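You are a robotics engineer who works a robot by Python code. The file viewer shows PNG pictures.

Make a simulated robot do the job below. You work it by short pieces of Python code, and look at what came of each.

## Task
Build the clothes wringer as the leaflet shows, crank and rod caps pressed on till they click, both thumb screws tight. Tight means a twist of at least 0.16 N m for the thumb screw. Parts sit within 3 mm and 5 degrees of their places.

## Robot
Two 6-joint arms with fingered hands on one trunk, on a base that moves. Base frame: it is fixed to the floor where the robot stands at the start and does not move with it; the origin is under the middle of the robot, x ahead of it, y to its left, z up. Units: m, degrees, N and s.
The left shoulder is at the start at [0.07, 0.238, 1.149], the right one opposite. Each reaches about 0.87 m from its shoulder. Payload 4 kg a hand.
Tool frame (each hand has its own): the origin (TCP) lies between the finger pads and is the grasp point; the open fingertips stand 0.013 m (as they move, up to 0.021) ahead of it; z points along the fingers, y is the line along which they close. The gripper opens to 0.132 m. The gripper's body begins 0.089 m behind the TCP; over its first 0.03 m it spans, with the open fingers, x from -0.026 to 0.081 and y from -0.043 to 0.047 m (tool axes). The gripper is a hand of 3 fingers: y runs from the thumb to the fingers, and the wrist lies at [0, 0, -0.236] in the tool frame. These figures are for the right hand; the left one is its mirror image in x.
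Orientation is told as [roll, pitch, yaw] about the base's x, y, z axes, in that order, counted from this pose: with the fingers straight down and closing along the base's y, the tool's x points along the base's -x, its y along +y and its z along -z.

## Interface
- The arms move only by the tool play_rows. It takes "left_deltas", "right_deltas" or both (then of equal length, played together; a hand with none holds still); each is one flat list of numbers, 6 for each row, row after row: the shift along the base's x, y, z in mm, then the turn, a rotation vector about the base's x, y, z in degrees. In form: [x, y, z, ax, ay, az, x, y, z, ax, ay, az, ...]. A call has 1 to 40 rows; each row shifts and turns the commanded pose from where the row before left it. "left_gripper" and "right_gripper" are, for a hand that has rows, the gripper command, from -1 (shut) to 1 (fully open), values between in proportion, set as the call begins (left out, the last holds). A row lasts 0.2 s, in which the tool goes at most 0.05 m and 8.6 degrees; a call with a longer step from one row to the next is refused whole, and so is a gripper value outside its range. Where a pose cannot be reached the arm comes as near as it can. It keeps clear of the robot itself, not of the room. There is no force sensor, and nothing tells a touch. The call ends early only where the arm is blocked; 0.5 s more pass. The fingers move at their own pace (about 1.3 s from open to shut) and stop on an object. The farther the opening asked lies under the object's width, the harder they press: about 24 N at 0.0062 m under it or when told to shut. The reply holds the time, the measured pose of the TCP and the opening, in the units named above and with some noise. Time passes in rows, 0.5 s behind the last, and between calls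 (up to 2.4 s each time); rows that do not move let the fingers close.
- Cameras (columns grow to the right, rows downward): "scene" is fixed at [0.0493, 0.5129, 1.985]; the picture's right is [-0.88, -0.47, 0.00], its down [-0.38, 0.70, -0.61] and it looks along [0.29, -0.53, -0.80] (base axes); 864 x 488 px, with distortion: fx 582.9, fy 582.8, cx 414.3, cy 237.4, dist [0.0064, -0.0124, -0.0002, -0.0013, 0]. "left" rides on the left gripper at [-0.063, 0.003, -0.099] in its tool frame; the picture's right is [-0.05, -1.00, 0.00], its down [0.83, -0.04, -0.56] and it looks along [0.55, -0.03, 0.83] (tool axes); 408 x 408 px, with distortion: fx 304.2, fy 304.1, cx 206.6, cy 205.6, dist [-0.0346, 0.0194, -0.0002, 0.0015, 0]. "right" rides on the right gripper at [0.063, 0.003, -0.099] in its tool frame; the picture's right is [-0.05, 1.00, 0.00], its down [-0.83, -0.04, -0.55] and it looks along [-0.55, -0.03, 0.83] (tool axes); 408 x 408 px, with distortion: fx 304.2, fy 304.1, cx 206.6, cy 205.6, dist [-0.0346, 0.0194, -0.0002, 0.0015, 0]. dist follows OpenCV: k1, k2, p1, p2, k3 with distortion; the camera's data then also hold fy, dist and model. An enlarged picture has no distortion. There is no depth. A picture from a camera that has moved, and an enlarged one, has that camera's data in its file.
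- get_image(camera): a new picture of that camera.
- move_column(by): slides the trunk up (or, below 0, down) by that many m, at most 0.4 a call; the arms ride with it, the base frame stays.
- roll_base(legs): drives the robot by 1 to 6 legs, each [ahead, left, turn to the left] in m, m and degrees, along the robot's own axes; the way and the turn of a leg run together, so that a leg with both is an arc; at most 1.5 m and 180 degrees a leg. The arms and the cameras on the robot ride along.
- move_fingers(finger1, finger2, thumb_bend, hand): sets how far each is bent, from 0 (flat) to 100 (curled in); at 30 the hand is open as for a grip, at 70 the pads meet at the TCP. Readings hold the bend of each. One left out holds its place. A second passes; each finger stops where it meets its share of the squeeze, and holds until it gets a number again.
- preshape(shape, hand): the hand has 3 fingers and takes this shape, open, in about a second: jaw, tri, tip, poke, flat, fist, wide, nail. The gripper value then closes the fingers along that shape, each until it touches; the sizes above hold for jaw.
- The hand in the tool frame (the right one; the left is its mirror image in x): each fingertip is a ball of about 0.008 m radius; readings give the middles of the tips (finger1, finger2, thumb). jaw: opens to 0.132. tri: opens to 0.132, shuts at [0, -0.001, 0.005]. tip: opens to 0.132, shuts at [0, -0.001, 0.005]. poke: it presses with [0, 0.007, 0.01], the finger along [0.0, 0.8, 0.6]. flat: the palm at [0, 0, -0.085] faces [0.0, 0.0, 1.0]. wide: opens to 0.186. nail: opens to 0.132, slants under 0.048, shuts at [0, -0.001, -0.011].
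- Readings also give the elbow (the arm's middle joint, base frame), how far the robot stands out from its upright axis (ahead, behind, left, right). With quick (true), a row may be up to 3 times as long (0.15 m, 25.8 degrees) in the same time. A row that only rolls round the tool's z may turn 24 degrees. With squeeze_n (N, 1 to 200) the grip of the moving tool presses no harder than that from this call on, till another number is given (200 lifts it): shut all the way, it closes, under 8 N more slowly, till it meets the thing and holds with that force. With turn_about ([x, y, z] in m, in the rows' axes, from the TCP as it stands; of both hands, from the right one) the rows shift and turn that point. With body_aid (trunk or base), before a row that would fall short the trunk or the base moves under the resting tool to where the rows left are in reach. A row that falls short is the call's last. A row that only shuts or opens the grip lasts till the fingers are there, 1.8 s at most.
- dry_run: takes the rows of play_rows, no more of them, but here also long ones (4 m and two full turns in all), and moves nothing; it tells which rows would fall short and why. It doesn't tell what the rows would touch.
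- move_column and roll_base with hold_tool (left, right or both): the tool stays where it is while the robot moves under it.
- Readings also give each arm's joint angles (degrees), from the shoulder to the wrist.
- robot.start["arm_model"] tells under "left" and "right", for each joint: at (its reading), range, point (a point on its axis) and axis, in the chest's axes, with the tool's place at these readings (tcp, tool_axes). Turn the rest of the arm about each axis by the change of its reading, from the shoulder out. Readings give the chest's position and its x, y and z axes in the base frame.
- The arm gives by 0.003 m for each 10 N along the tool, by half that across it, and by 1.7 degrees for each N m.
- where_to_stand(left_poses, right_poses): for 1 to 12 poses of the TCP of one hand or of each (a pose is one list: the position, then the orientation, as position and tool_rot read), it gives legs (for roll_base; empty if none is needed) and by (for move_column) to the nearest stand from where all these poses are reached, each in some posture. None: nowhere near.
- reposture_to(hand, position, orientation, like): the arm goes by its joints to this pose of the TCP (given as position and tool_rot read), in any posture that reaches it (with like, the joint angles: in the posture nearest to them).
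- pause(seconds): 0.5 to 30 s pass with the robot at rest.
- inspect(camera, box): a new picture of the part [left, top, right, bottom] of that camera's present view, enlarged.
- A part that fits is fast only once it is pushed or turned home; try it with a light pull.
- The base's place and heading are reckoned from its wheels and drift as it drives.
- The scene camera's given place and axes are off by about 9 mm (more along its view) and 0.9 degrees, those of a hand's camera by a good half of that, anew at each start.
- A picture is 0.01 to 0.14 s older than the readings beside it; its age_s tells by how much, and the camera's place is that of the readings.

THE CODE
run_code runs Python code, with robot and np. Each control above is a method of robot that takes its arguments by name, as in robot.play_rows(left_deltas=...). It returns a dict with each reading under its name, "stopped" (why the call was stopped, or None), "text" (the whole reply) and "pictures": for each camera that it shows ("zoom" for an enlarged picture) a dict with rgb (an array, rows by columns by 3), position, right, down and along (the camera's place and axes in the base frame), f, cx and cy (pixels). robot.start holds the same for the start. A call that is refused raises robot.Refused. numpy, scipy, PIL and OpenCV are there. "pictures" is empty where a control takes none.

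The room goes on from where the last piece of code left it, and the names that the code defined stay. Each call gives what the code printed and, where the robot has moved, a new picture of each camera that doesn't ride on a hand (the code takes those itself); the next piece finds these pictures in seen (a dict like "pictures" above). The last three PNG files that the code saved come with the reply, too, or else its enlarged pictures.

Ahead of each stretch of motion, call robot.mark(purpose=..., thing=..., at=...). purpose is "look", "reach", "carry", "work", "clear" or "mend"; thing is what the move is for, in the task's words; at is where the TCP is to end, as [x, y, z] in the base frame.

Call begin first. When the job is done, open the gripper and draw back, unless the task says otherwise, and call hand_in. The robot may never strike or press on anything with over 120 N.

Request:
begin()

```text
The code runs in /workdir/runs/start0.
time: 0.0
left_position: [0.4786, 0.6578, 1.1237]
left_tool_rot: [0.0, 0.0, -0.2]
left_grip_width: 0.1322
left_shape: jaw
left_bend: [30.0, 30.0, 30.0]
left_fingertips: [[-0.0116, 0.0743, 0.0054], [0.0125, 0.0739, 0.0052], [-0.0004, -0.0747, 0.0037]]
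left_joint angles: [-37.1, 134.7, 0.0, 37.1, 145.3, -94.7, 55.2]
left_elbow: [0.2282, 0.465, 1.3118]
right_position: [0.2589, -0.366, 1.1264]
right_tool_rot: [-0.2, 0.0, 0.0]
right_grip_width: 0.132
right_shape: jaw
right_bend: [30.0, 30.0, 30.0]
right_fingertips: [[0.0119, 0.074, 0.0051], [-0.0116, 0.0732, 0.0052], [-0.0003, -0.0747, 0.0037]]
right_joint angles: [44.1, 100.6, 0.0, 132.4, -51.3, 115.3, 137.0]
right_elbow: [0.0505, -0.5541, 1.2127]
trunk travel left (down, up): [-0.594, 0.346]
robot x, y, heading: [0.0031, -0.0028, -0.0]
stands out: [0.567, 0.235, 0.741, 0.627]
chest position: [0.0016, 0.0001, 1.1479]
chest axes: [[1.0, 0.0, -0.0018], [0.0, 1.0, -0.0003], [0.0018, 0.0003, 1.0]]
at 0 s; pictures: scene
```

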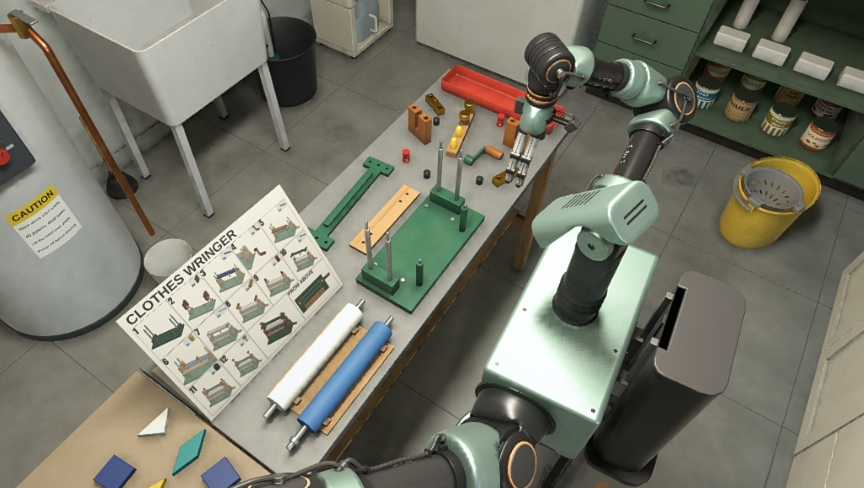

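```python
from PIL import Image
import json
print(robot.start.keys())
print(robot.start['text'] if 'text' in robot.start else '')
print(robot.start['arm_model'])
def save(p,name):
    Image.fromarray(p['rgb']).save(name)
def insp(cam,box,name=None):
    r=robot.inspect(camera=cam,box=box)
    p=r['pictures']['zoom']
    if name: save(p,name)
    return p
p=insp('scene',[110,175,350,425],'leaf.png')
print({k:v for k,v in p.items() if k!='rgb'},p['rgb'].shape)
p=insp('scene',[380,60,580,210],'parts.png')
p=insp('scene',[290,140,500,330],'base.png')
```

```text
dict_keys(['stopped', 'text', 'time', 'left_position', 'left_tool_rot', 'left_grip_width', 'left_shape', 'left_bend', 'left_fingertips', 'left_joint angles', 'left_elbow', 'right_position', 'right_tool_rot', 'right_grip_width', 'right_shape', 'right_bend', 'right_fingertips', 'right_joint angles', 'right_elbow', 'trunk travel left (down, up)', 'robot x, y, heading', 'stands out', 'chest position', 'chest axes', 'pictures', 'arm_model'])
time: 0.0
left_position: [0.4786, 0.6578, 1.1237]
left_tool_rot: [0.0, 0.0, -0.2]
left_grip_width: 0.1322
left_shape: jaw
left_bend: [30.0, 30.0, 30.0]
left_fingertips: [[-0.0116, 0.0743, 0.0054], [0.0125, 0.0739, 0.0052], [-0.0004, -0.0747, 0.0037]]
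left_joint angles: [-37.1, 134.7, 0.0, 37.1, 145.3, -94.7, 55.2]
left_elbow: [0.2282, 0.465, 1.3118]
right_position: [0.2589, -0.366, 1.1264]
right_tool_rot: [-0.2, 0.0, 0.0]
right_grip_width: 0.132
right_shape: jaw
right_bend: [30.0, 30.0, 30.0]
right_fingertips: [[0.0119, 0.074, 0.0051], [-0.0116, 0.0732, 0.0052], [-0.0003, -0.0747, 0.0037]]
right_joint angles: [44.1, 100.6, 0.0, 132.4, -51.3, 115.3, 137.0]
right_elbow: [0.0505, -0.5541, 1.2127]
trunk travel left (down, up): [-0.594, 0.346]
robot x, y, heading: [0.0031, -0.0028, -0.0]
stands out: [0.567, 0.235, 0.741, 0.627]
chest position: [0.0016, 0.0001, 1.1479]
chest axes: [[1.0, 0.0, -0.0018], [0.0, 1.0, -0.0003], [0.0018, 0.0003, 1.0]]
{'left': {'at': [-37.11, 134.67, 0.0, 37.08, 145.34, -94.7, 55.25], 'range': [[-66.0, 170.0], [-23.0, 147.0], [0.0, 0.0], [2.0, 144.0], [-164.0, 164.0], [-115.0, 115.0], [-172.0, 172.0]], 'point': [[0.068, 0.1675, 0.0006], [0.068, 0.2373, 0.0006], [0.1087, 0.3057, 0.0546], [0.2275, 0.4652, 0.1626], [0.2988, 0.5353, 0.1957], [0.4745, 0.657, 0.2139], [0.4747, 0.6571, 0.1589]], 'axis': [[0.0, -1.0, -0.0003], [0.7985, 0.0002, -0.602], [0.0, 0.0, 0.0], [-0.4281, 0.7032, -0.5676], [-0.8191, -0.5673, -0.085], [0.5692, -0.8222, 0.0012], [-0.0032, -0.0008, 1.0]], 'slides': [False, False, False, False, False, False, False], 'tcp': [0.4753, 0.6572, -0.0224], 'tool_axes': [[-1.0, 0.0009, -0.0032], [0.0009, 1.0, 0.0008], [0.0032, 0.0008, -1.0]]}, 'right': {'at': [44.11, 100.58, 0.0, 132.44, -51.33, 115.26, 137.03], 'range': [[-66.0, 170.0], [-23.0, 147.0], [0.0, 0.0], [2.0, 144.0], [-164.0, 164.0], [-115.0, 115.0], [-172.0, 172.0]], 'point': [[0.068, -0.1682, 0.0005], [0.068, -0.238, 0.0005], [0.0557, -0.3325, 0.0131], [0.0484, -0.5531, 0.0635], [0.1221, -0.5079, 0.1234], [0.2541, -0.3656, 0.2148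], [0.2542, -0.3657, 0.1598]], 'axis': [[0.0, -1.0, -0.0003], [-0.7168, 0.0002, -0.6973], [0.0, 0.0, 0.0], [-0.6855, 0.1835, 0.7046], [0.6154, 0.6633, 0.4259], [-0.7322, 0.6811, -0.0028], [0.0015, -0.0025, -1.0]], 'slides': [False, False, False, False, False, False, False], 'tcp': [0.2545, -0.3662, -0.0215], 'tool_axes': [[-1.0, -0.0006, -0.0015], [-0.0006, 1.0, -0.0025], [0.0015, -0.0025, -1.0]]}}
{'position': array([0.0493, 0.5129, 1.985 ]), 'right': array([-0.8804, -0.4743,  0.    ]), 'down': array([-0.3775,  0.7007, -0.6053]), 'along': array([ 0.2871, -0.5329, -0.796 ]), 'f': 1134.3, 'cx': 789.6, 'cy': 121.3, 'age_s': 0.136} (486, 864, 3)
at 0 s; pictures: leaf.png, parts.png, base.png
```

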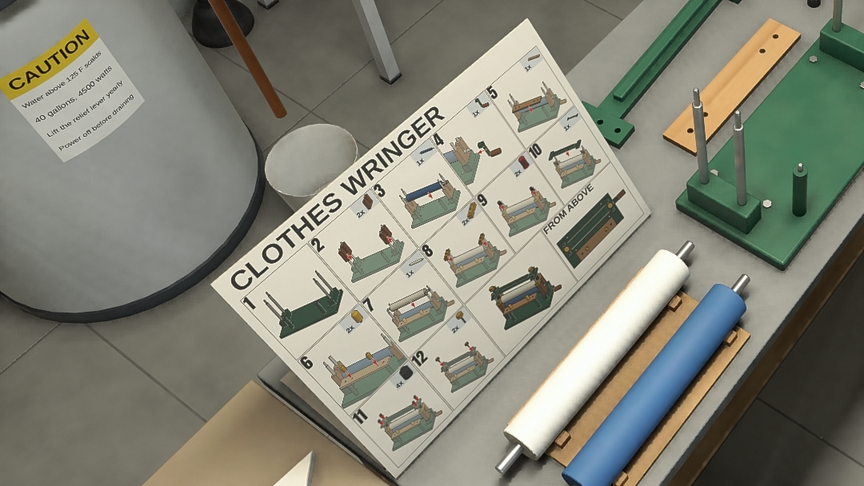

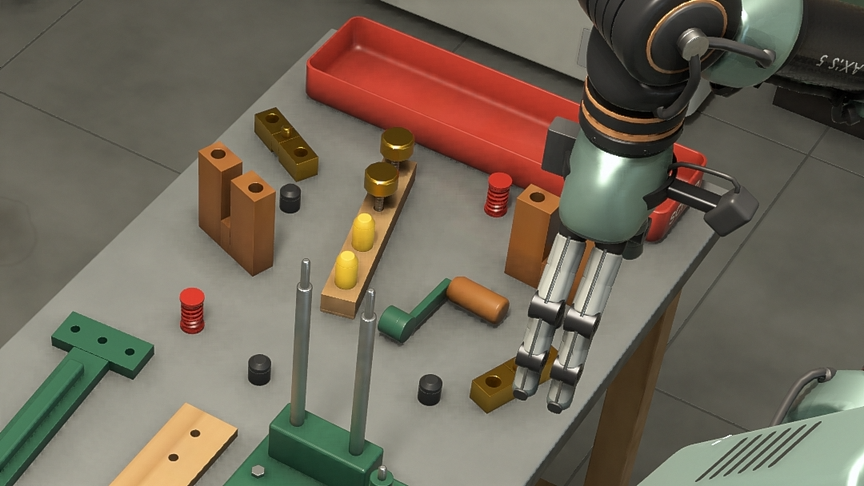

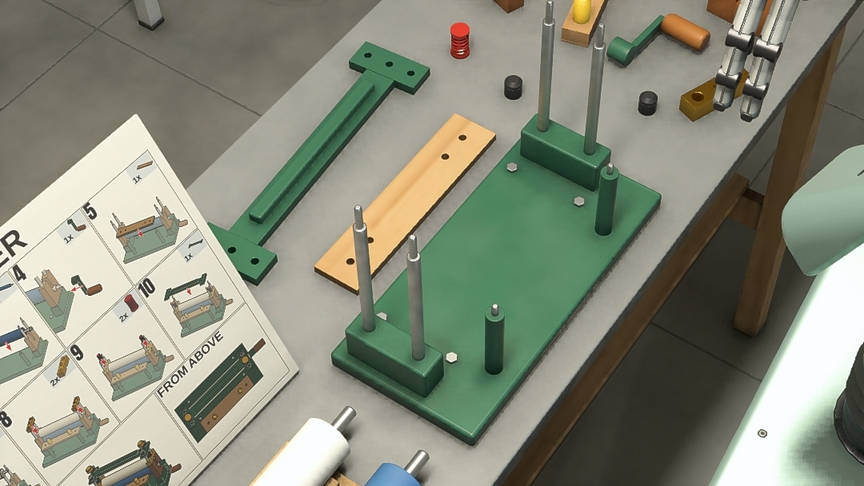

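```python
import cv2
S0=robot.start['pictures']['scene']
print({k:v for k,v in S0.items() if k!='rgb'})
def ray(p,u,v):
    u=float(u);v=float(v)
    if p.get('dist') is not None and np.any(np.array(p['dist'])!=0):
        K=np.array([[p['f'],0,p['cx']],[0,p.get('fy',p['f']),p['cy']],[0,0,1]])
        x,y=cv2.undistortPoints(np.array([[[u,v]]]),K,np.array(p['dist'],float))[0,0]
    else:
        x=(u-p['cx'])/p['f']; y=(v-p['cy'])/p.get('fy',p['f'])
    d=np.array(p['along'])+x*np.array(p['right'])+y*np.array(p['down'])
    return np.array(p['position']),d/np.linalg.norm(d)
def onz(p,u,v,z):
    o,d=ray(p,u,v); return o+d*(z-o[2])/d[2]
def proj(p,X):
    X=np.atleast_2d(np.array(X,float))-np.array(p['position'])
    c=np.stack([X@np.array(p['right']),X@np.array(p['down']),X@np.array(p['along'])],1)
    x=c[:,0]/c[:,2];y=c[:,1]/c[:,2]
    if p.get('dist') is not None:
        k1,k2,p1,p2,k3=p['dist'];r2=x*x+y*y
        f=1+k1*r2+k2*r2*r2+k3*r2**3
        x,y=x*f+2*p1*x*y+p2*(r2+2*x*x),y*f+p1*(r2+2*y*y)+2*p2*x*y
    return np.stack([p['f']*x+p['cx'],p.get('fy',p['f'])*y+p['cy']],1).squeeze()
# mosaic of leaflet
Z=6
x0,y0,x1,y1=108,176,348,428
mos=np.zeros(((y1-y0)*Z,(x1-x0)*Z,3),np.float32);wt=np.zeros(mos.shape[:2],np.float32)
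f0=S0['f']
tiles=[]
for yy in range(y0,y1-30,60):
    for xx in range(x0,x1-50,110):
        p=insp('scene',[xx,yy,xx+144,yy+81]); tiles.append(p)
        f=f0*Z; cx=(S0['cx']-x0)*Z; cy=(S0['cy']-y0)*Z
        s=f/p['f']
        M=np.array([[s,0,cx-s*p['cx']],[0,s,cy-s*p['cy']]])
        mos+=cv2.warpAffine(p['rgb'].astype(np.float32),M,mos.shape[1::-1])
        wt+=cv2.warpAffine(np.ones(p['rgb'].shape[:2],np.float32),M,mos.shape[1::-1])
mos=(mos/np.maximum(wt,1e-3)[...,None]).clip(0,255).astype(np.uint8)
Image.fromarray(mos).save('mos.png')
print(mos.shape, p['f'])
```

```text
{'position': array([0.0493, 0.5129, 1.985 ]), 'right': array([-0.8804, -0.4743,  0.    ]), 'down': array([-0.3775,  0.7007, -0.6053]), 'along': array([ 0.2871, -0.5329, -0.796 ]), 'f': 582.9, 'cx': 414.3, 'cy': 237.4, 'fy': 582.8, 'dist': array([ 0.0064, -0.0124, -0.0002, -0.0013,  0.    ]), 'model': 'radial', 'age_s': 0.136}
(1512, 1440, 3) 3499.8
at 0 s; pictures: mos.png
```

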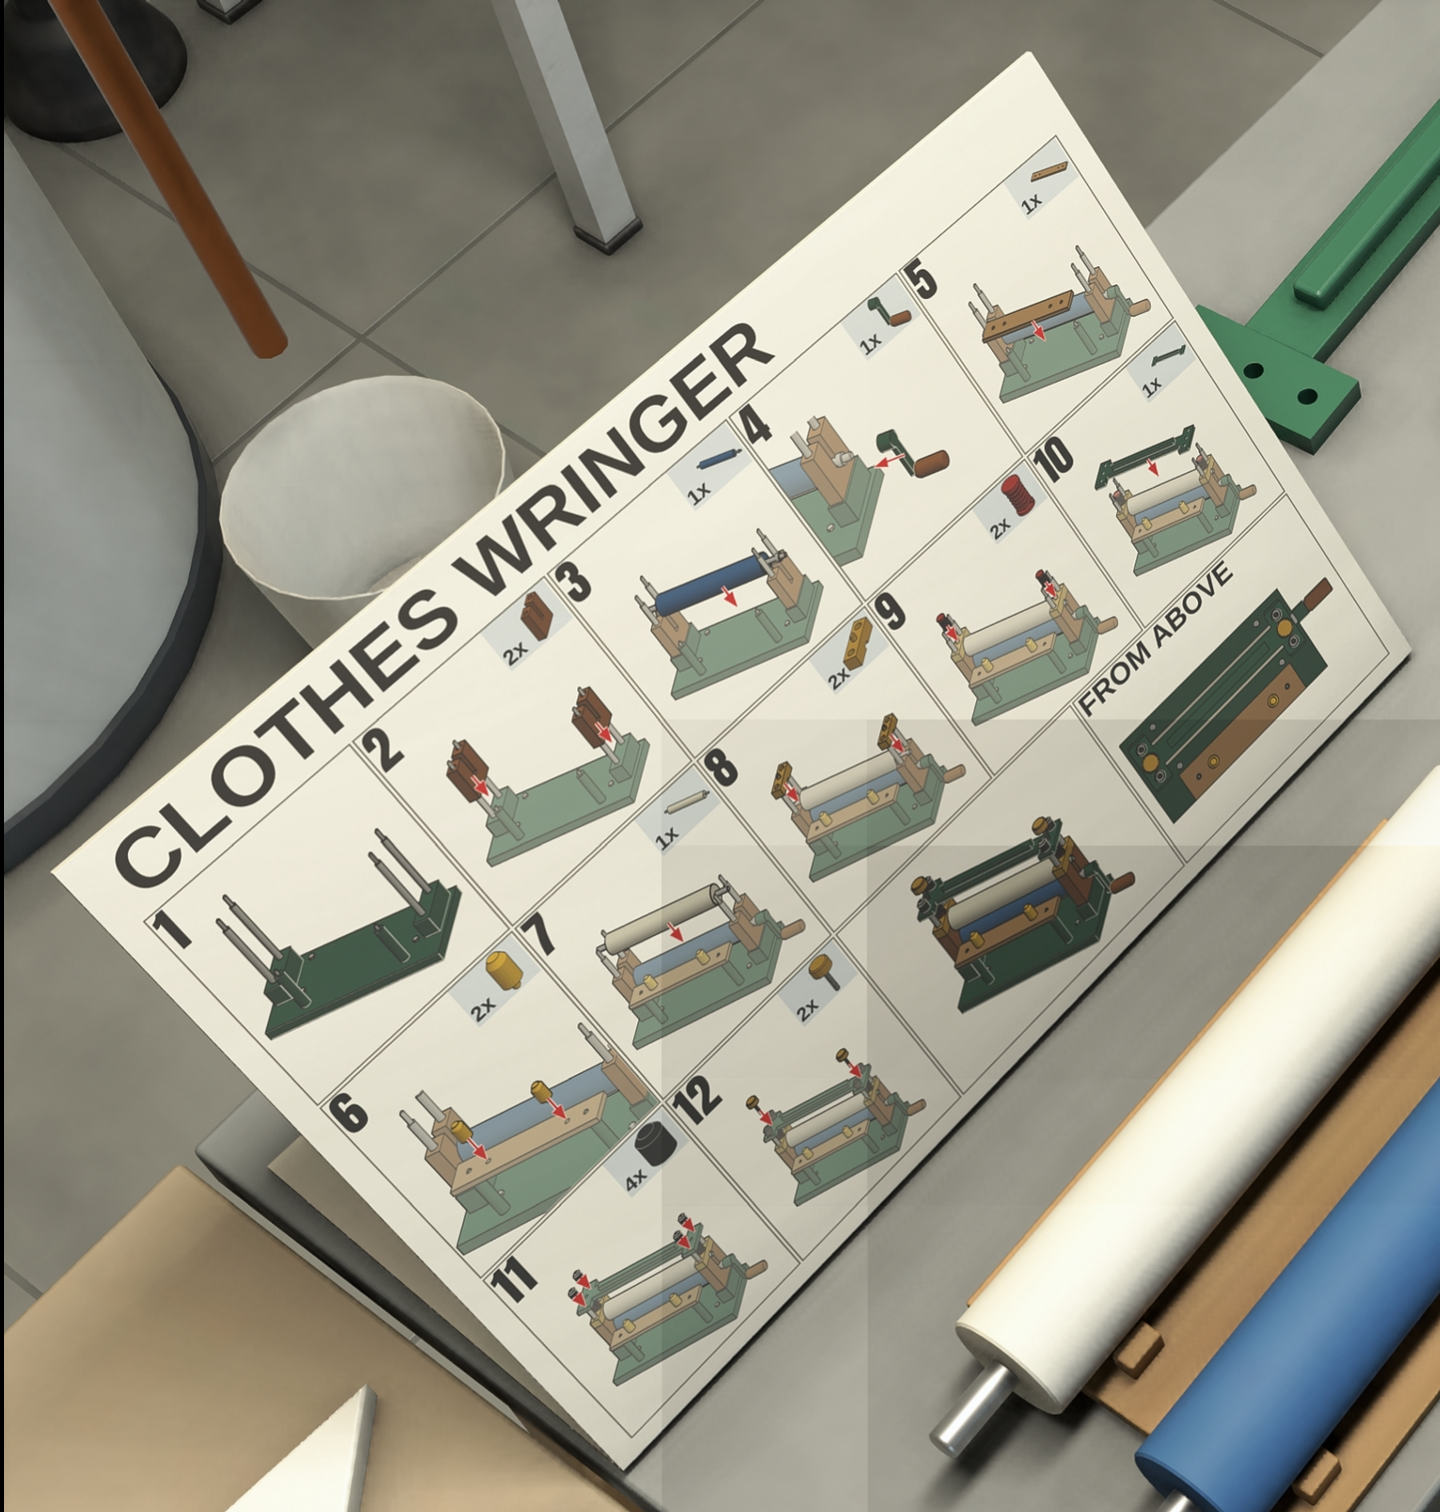

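```python
src=np.float32([[52,872],[1029,52],[1411,652],[624,1470]])
W,H=3000,2100
Mh=cv2.getPerspectiveTransform(src,np.float32([[0,0],[W,0],[W,H],[0,H]]))
rect=cv2.warpPerspective(mos,Mh,(W,H),flags=cv2.INTER_CUBIC)
Image.fromarray(rect[200:1500,50:1850]).save('r1.png')
Image.fromarray(rect[200:1500,1200:3000]).save('r2.png')
Image.fromarray(rect[1400:2100,50:3000]).resize((2000,475)).save('r3.png')
```

```text
at 0 s; pictures: r1.png, r2.png, r3.png
```

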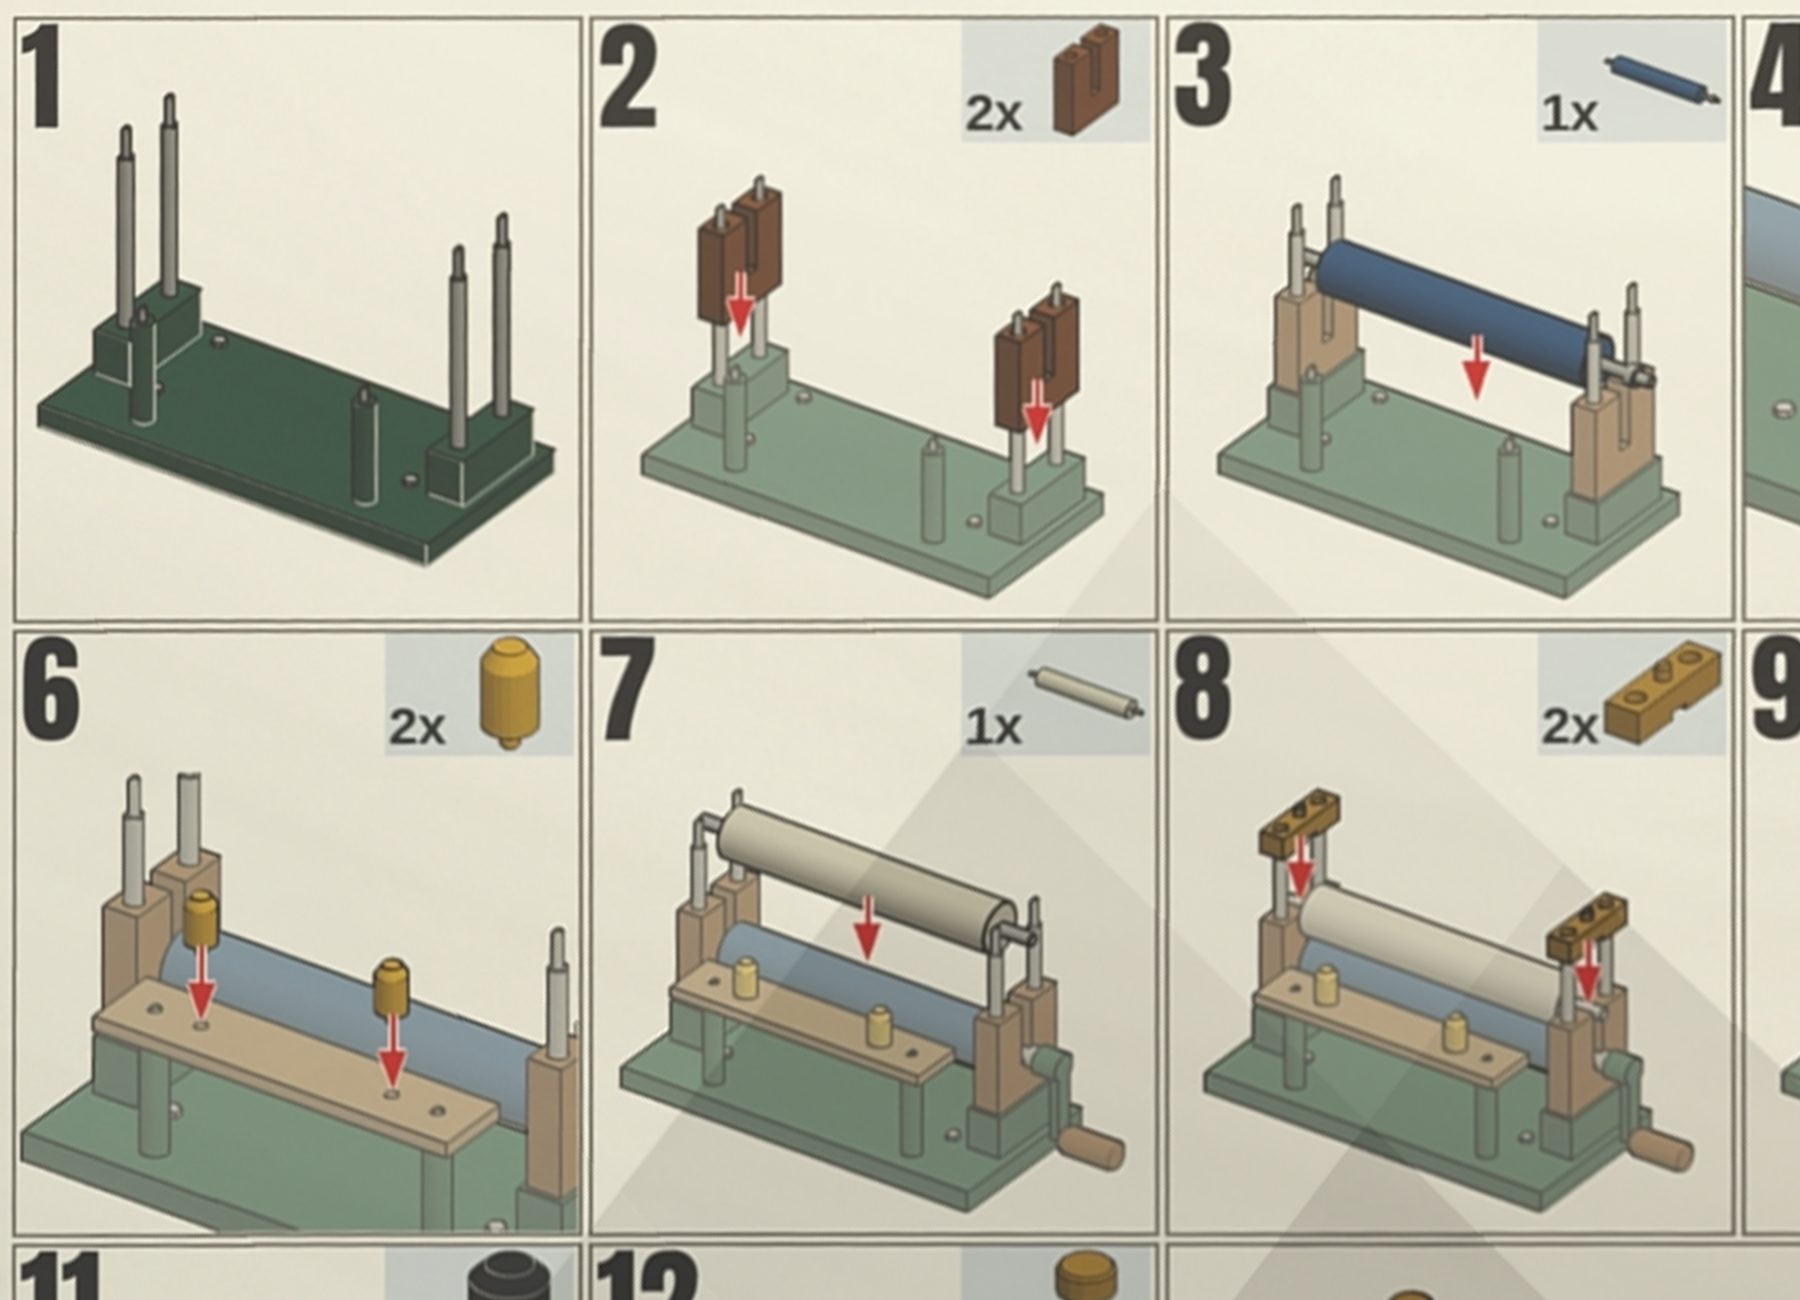

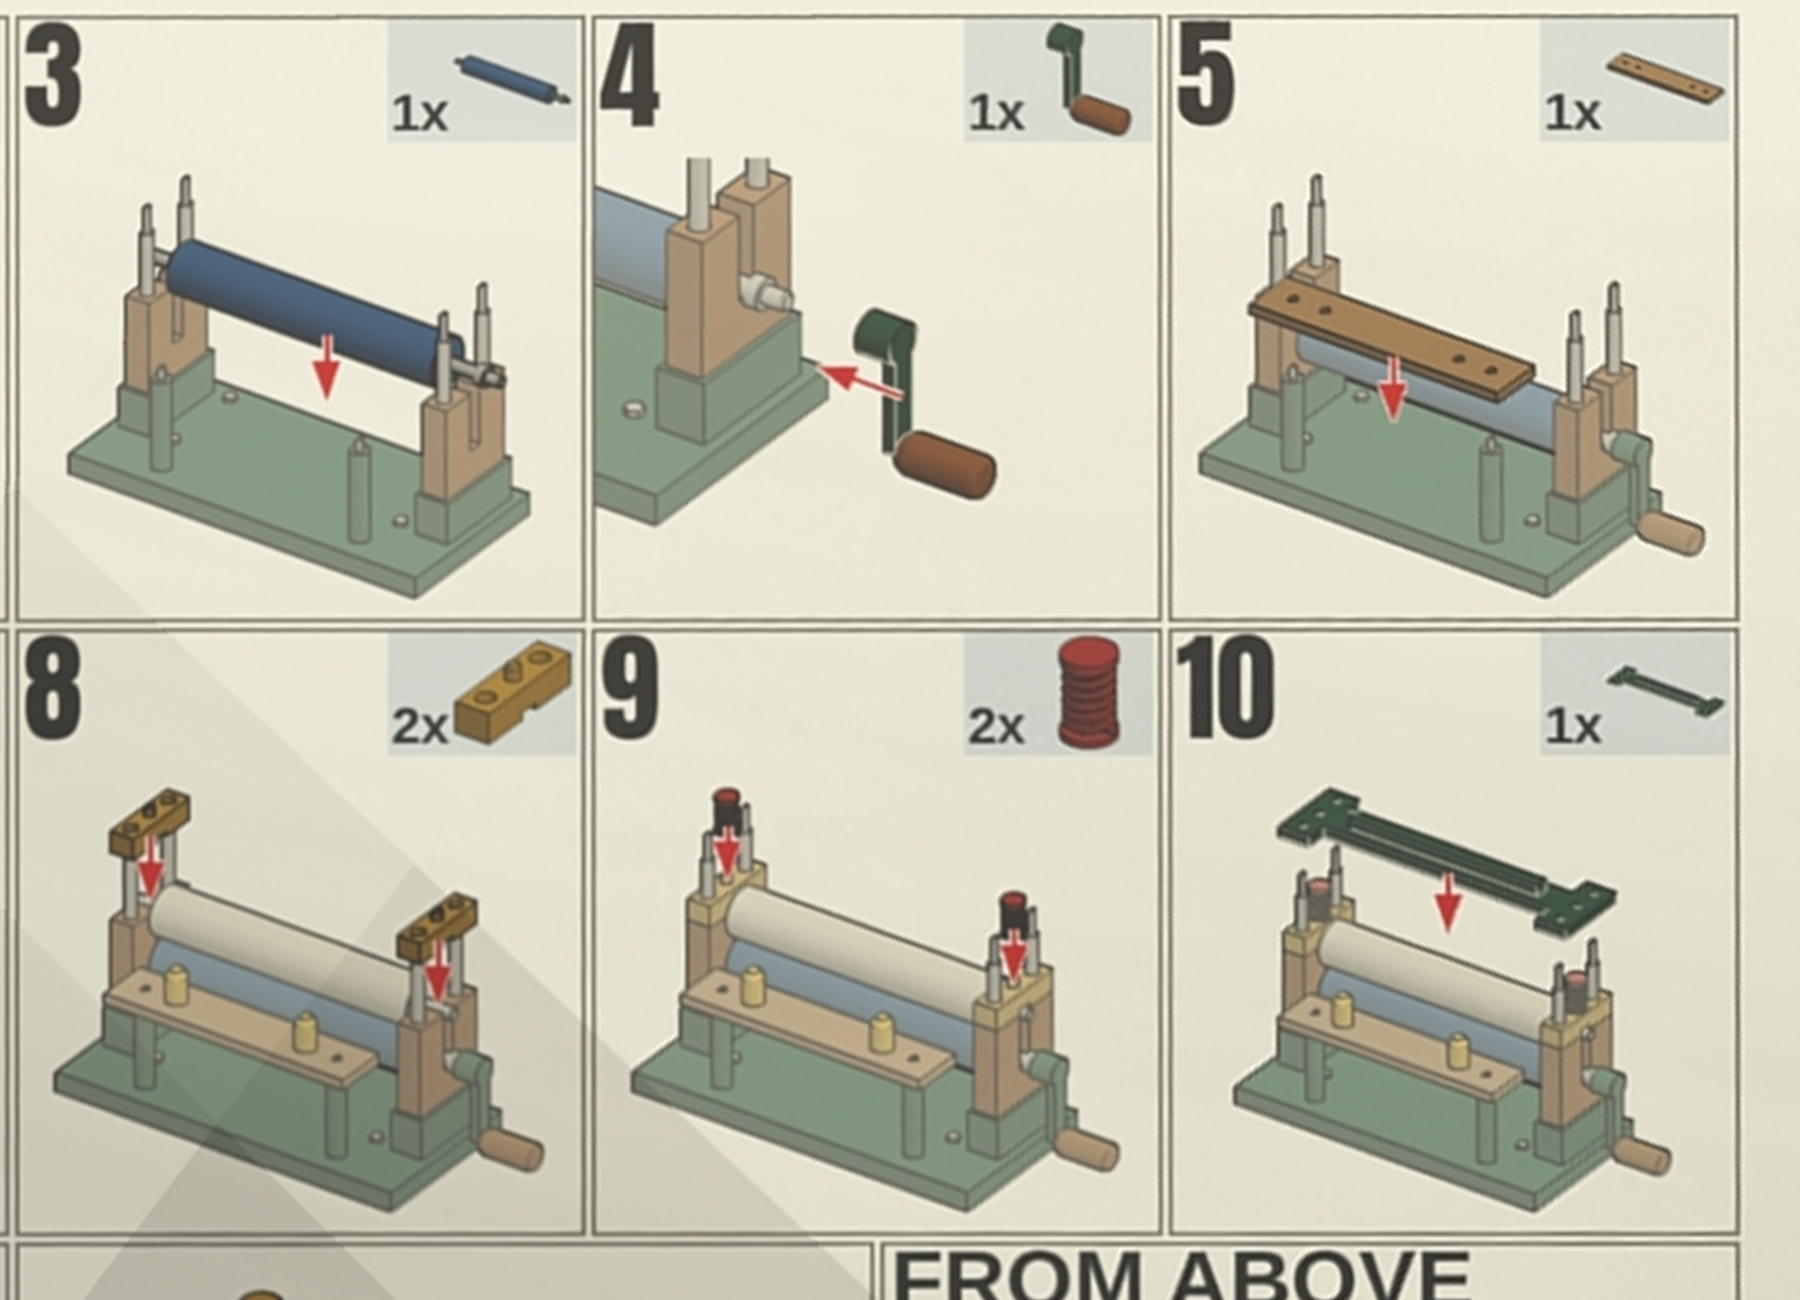

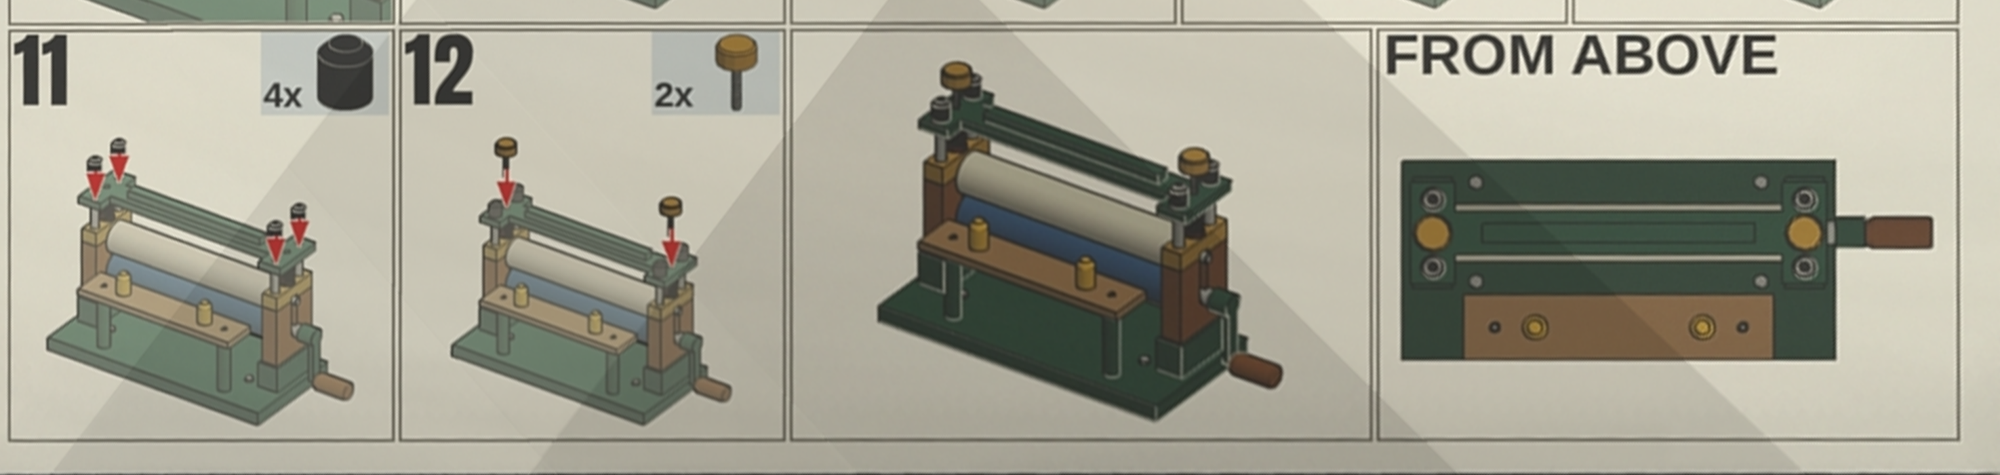

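```python
def img(cam,name=None):
    p=robot.get_image(camera=cam)['pictures'][cam]
    if name: Image.fromarray(p['rgb']).resize((p['rgb'].shape[1]*2,p['rgb'].shape[0]*2),Image.BICUBIC).save(name)
    return p
def mosaic(cam,box,Z=6,name=None):
    P=img(cam); Hh,Ww=P['rgb'].shape[:2]
    x0,y0,x1,y1=box
    tw,th=Ww/Z,Hh/Z
    mos=np.zeros((int((y1-y0)*Z),int((x1-x0)*Z),3),np.float32);wt=np.zeros(mos.shape[:2],np.float32)
    f=P['f']*Z; cx=(P['cx']-x0)*Z; cy=(P['cy']-y0)*Z
    nx=int(np.ceil(max(x1-x0-tw,0)/(tw*0.85)))+1; ny=int(np.ceil(max(y1-y0-th,0)/(th*0.85)))+1
    ps=[]
    for yy in np.linspace(y0,max(y0,y1-th),ny):
        for xx in np.linspace(x0,max(x0,x1-tw),nx):
            xx=min(xx,Ww-tw);yy=min(yy,Hh-th)
            p=insp(cam,[float(xx),float(yy),float(xx+tw),float(yy+th)]); ps.append(p)
            s=f/p['f']
            M=np.array([[s,0,cx-s*p['cx']],[0,s,cy-s*p['cy']]])
            h,w=p['rgb'].shape[:2]
            wy=np.minimum(np.arange(h)+1,h-np.arange(h)).clip(0,60)[:,None];wx=np.minimum(np.arange(w)+1,w-np.arange(w)).clip(0,60)[None,:]
            ww=(wy*wx).astype(np.float32)
            mos+=cv2.warpAffine(p['rgb'].astype(np.float32)*ww[...,None],M,mos.shape[1::-1])
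            wt+=cv2.warpAffine(ww,M,mos.shape[1::-1])
    mos=(mos/np.maximum(wt,1e-3)[...,None]).clip(0,255).astype(np.uint8)
    q=dict(rgb=mos,f=f,cx=cx,cy=cy)
    for k in ['position','right','down','along']: q[k]=np.mean([p[k] for p in ps],0)
    if name: save(q,name)
    return q
L0=img('left','l.png'); R0=img('right','r.png')
for p in (L0,R0): print({k:v for k,v in p.items() if k!='rgb'})
SA=mosaic('scene',[355,55,585,235],6,'sa.png')
```

```text
{'position': array([0.5433, 0.6621, 1.2226]), 'right': array([ 0.0521, -0.9986, -0.0014]), 'down': array([-0.8308, -0.0441,  0.5548]), 'along': array([-0.5541, -0.0277, -0.832 ]), 'f': 304.2, 'cx': 206.6, 'cy': 205.6, 'fy': 304.1, 'dist': array([-0.0346,  0.0194, -0.0002,  0.0015,  0.    ]), 'model': 'radial', 'age_s': 0.117}
{'position': array([ 0.1961, -0.3627,  1.2245]), 'right': array([ 0.0506,  0.9987, -0.0049]), 'down': array([ 0.8318, -0.0395,  0.5536]), 'along': array([ 0.5528, -0.0321, -0.8327]), 'f': 304.2, 'cx': 206.6, 'cy': 205.6, 'fy': 304.1, 'dist': array([-0.0346,  0.0194, -0.0002,  0.0015,  0.    ]), 'model': 'radial', 'age_s': 0.125}
at 0 s; pictures: l.png, r.png, sa.png
```

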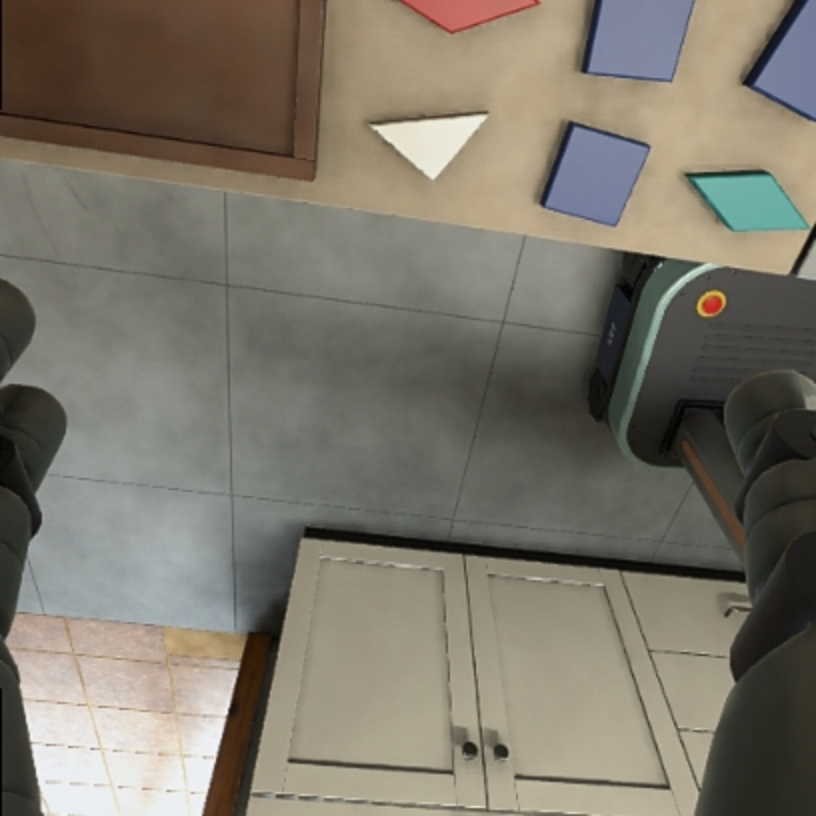

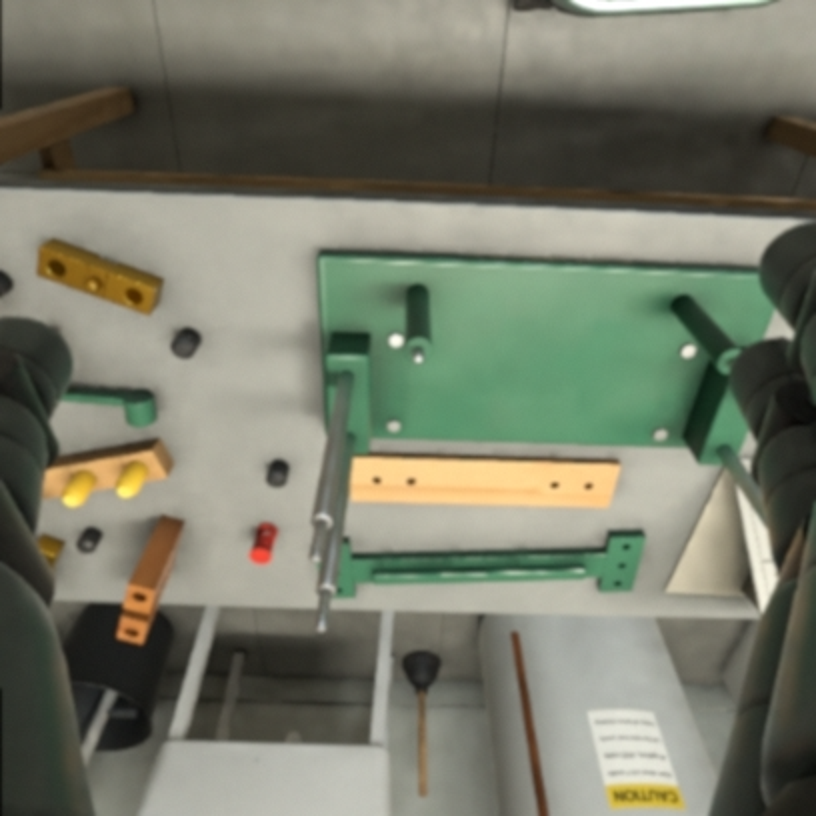

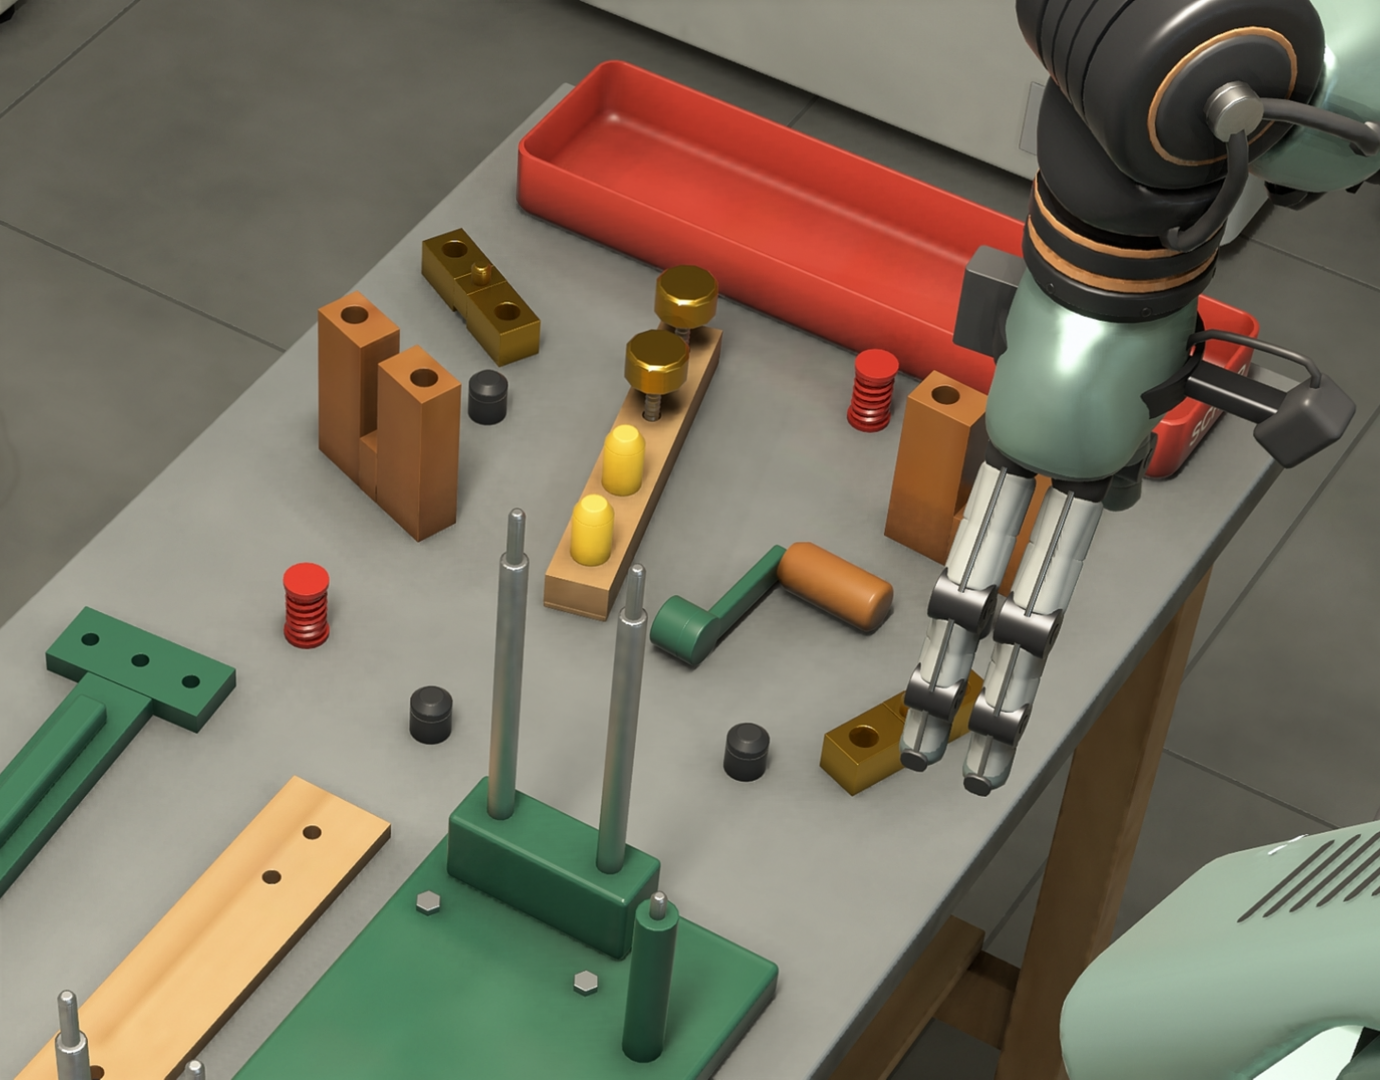

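```python
SB=mosaic('scene',[295,135,505,325],6,'sb.png')
SC=mosaic('scene',[250,285,410,465],6,'sc.png')
RA=mosaic('right',[0,80,408,340],4,'ra.png')
```

```text
at 0 s; pictures: sb.png, sc.png, ra.png
```

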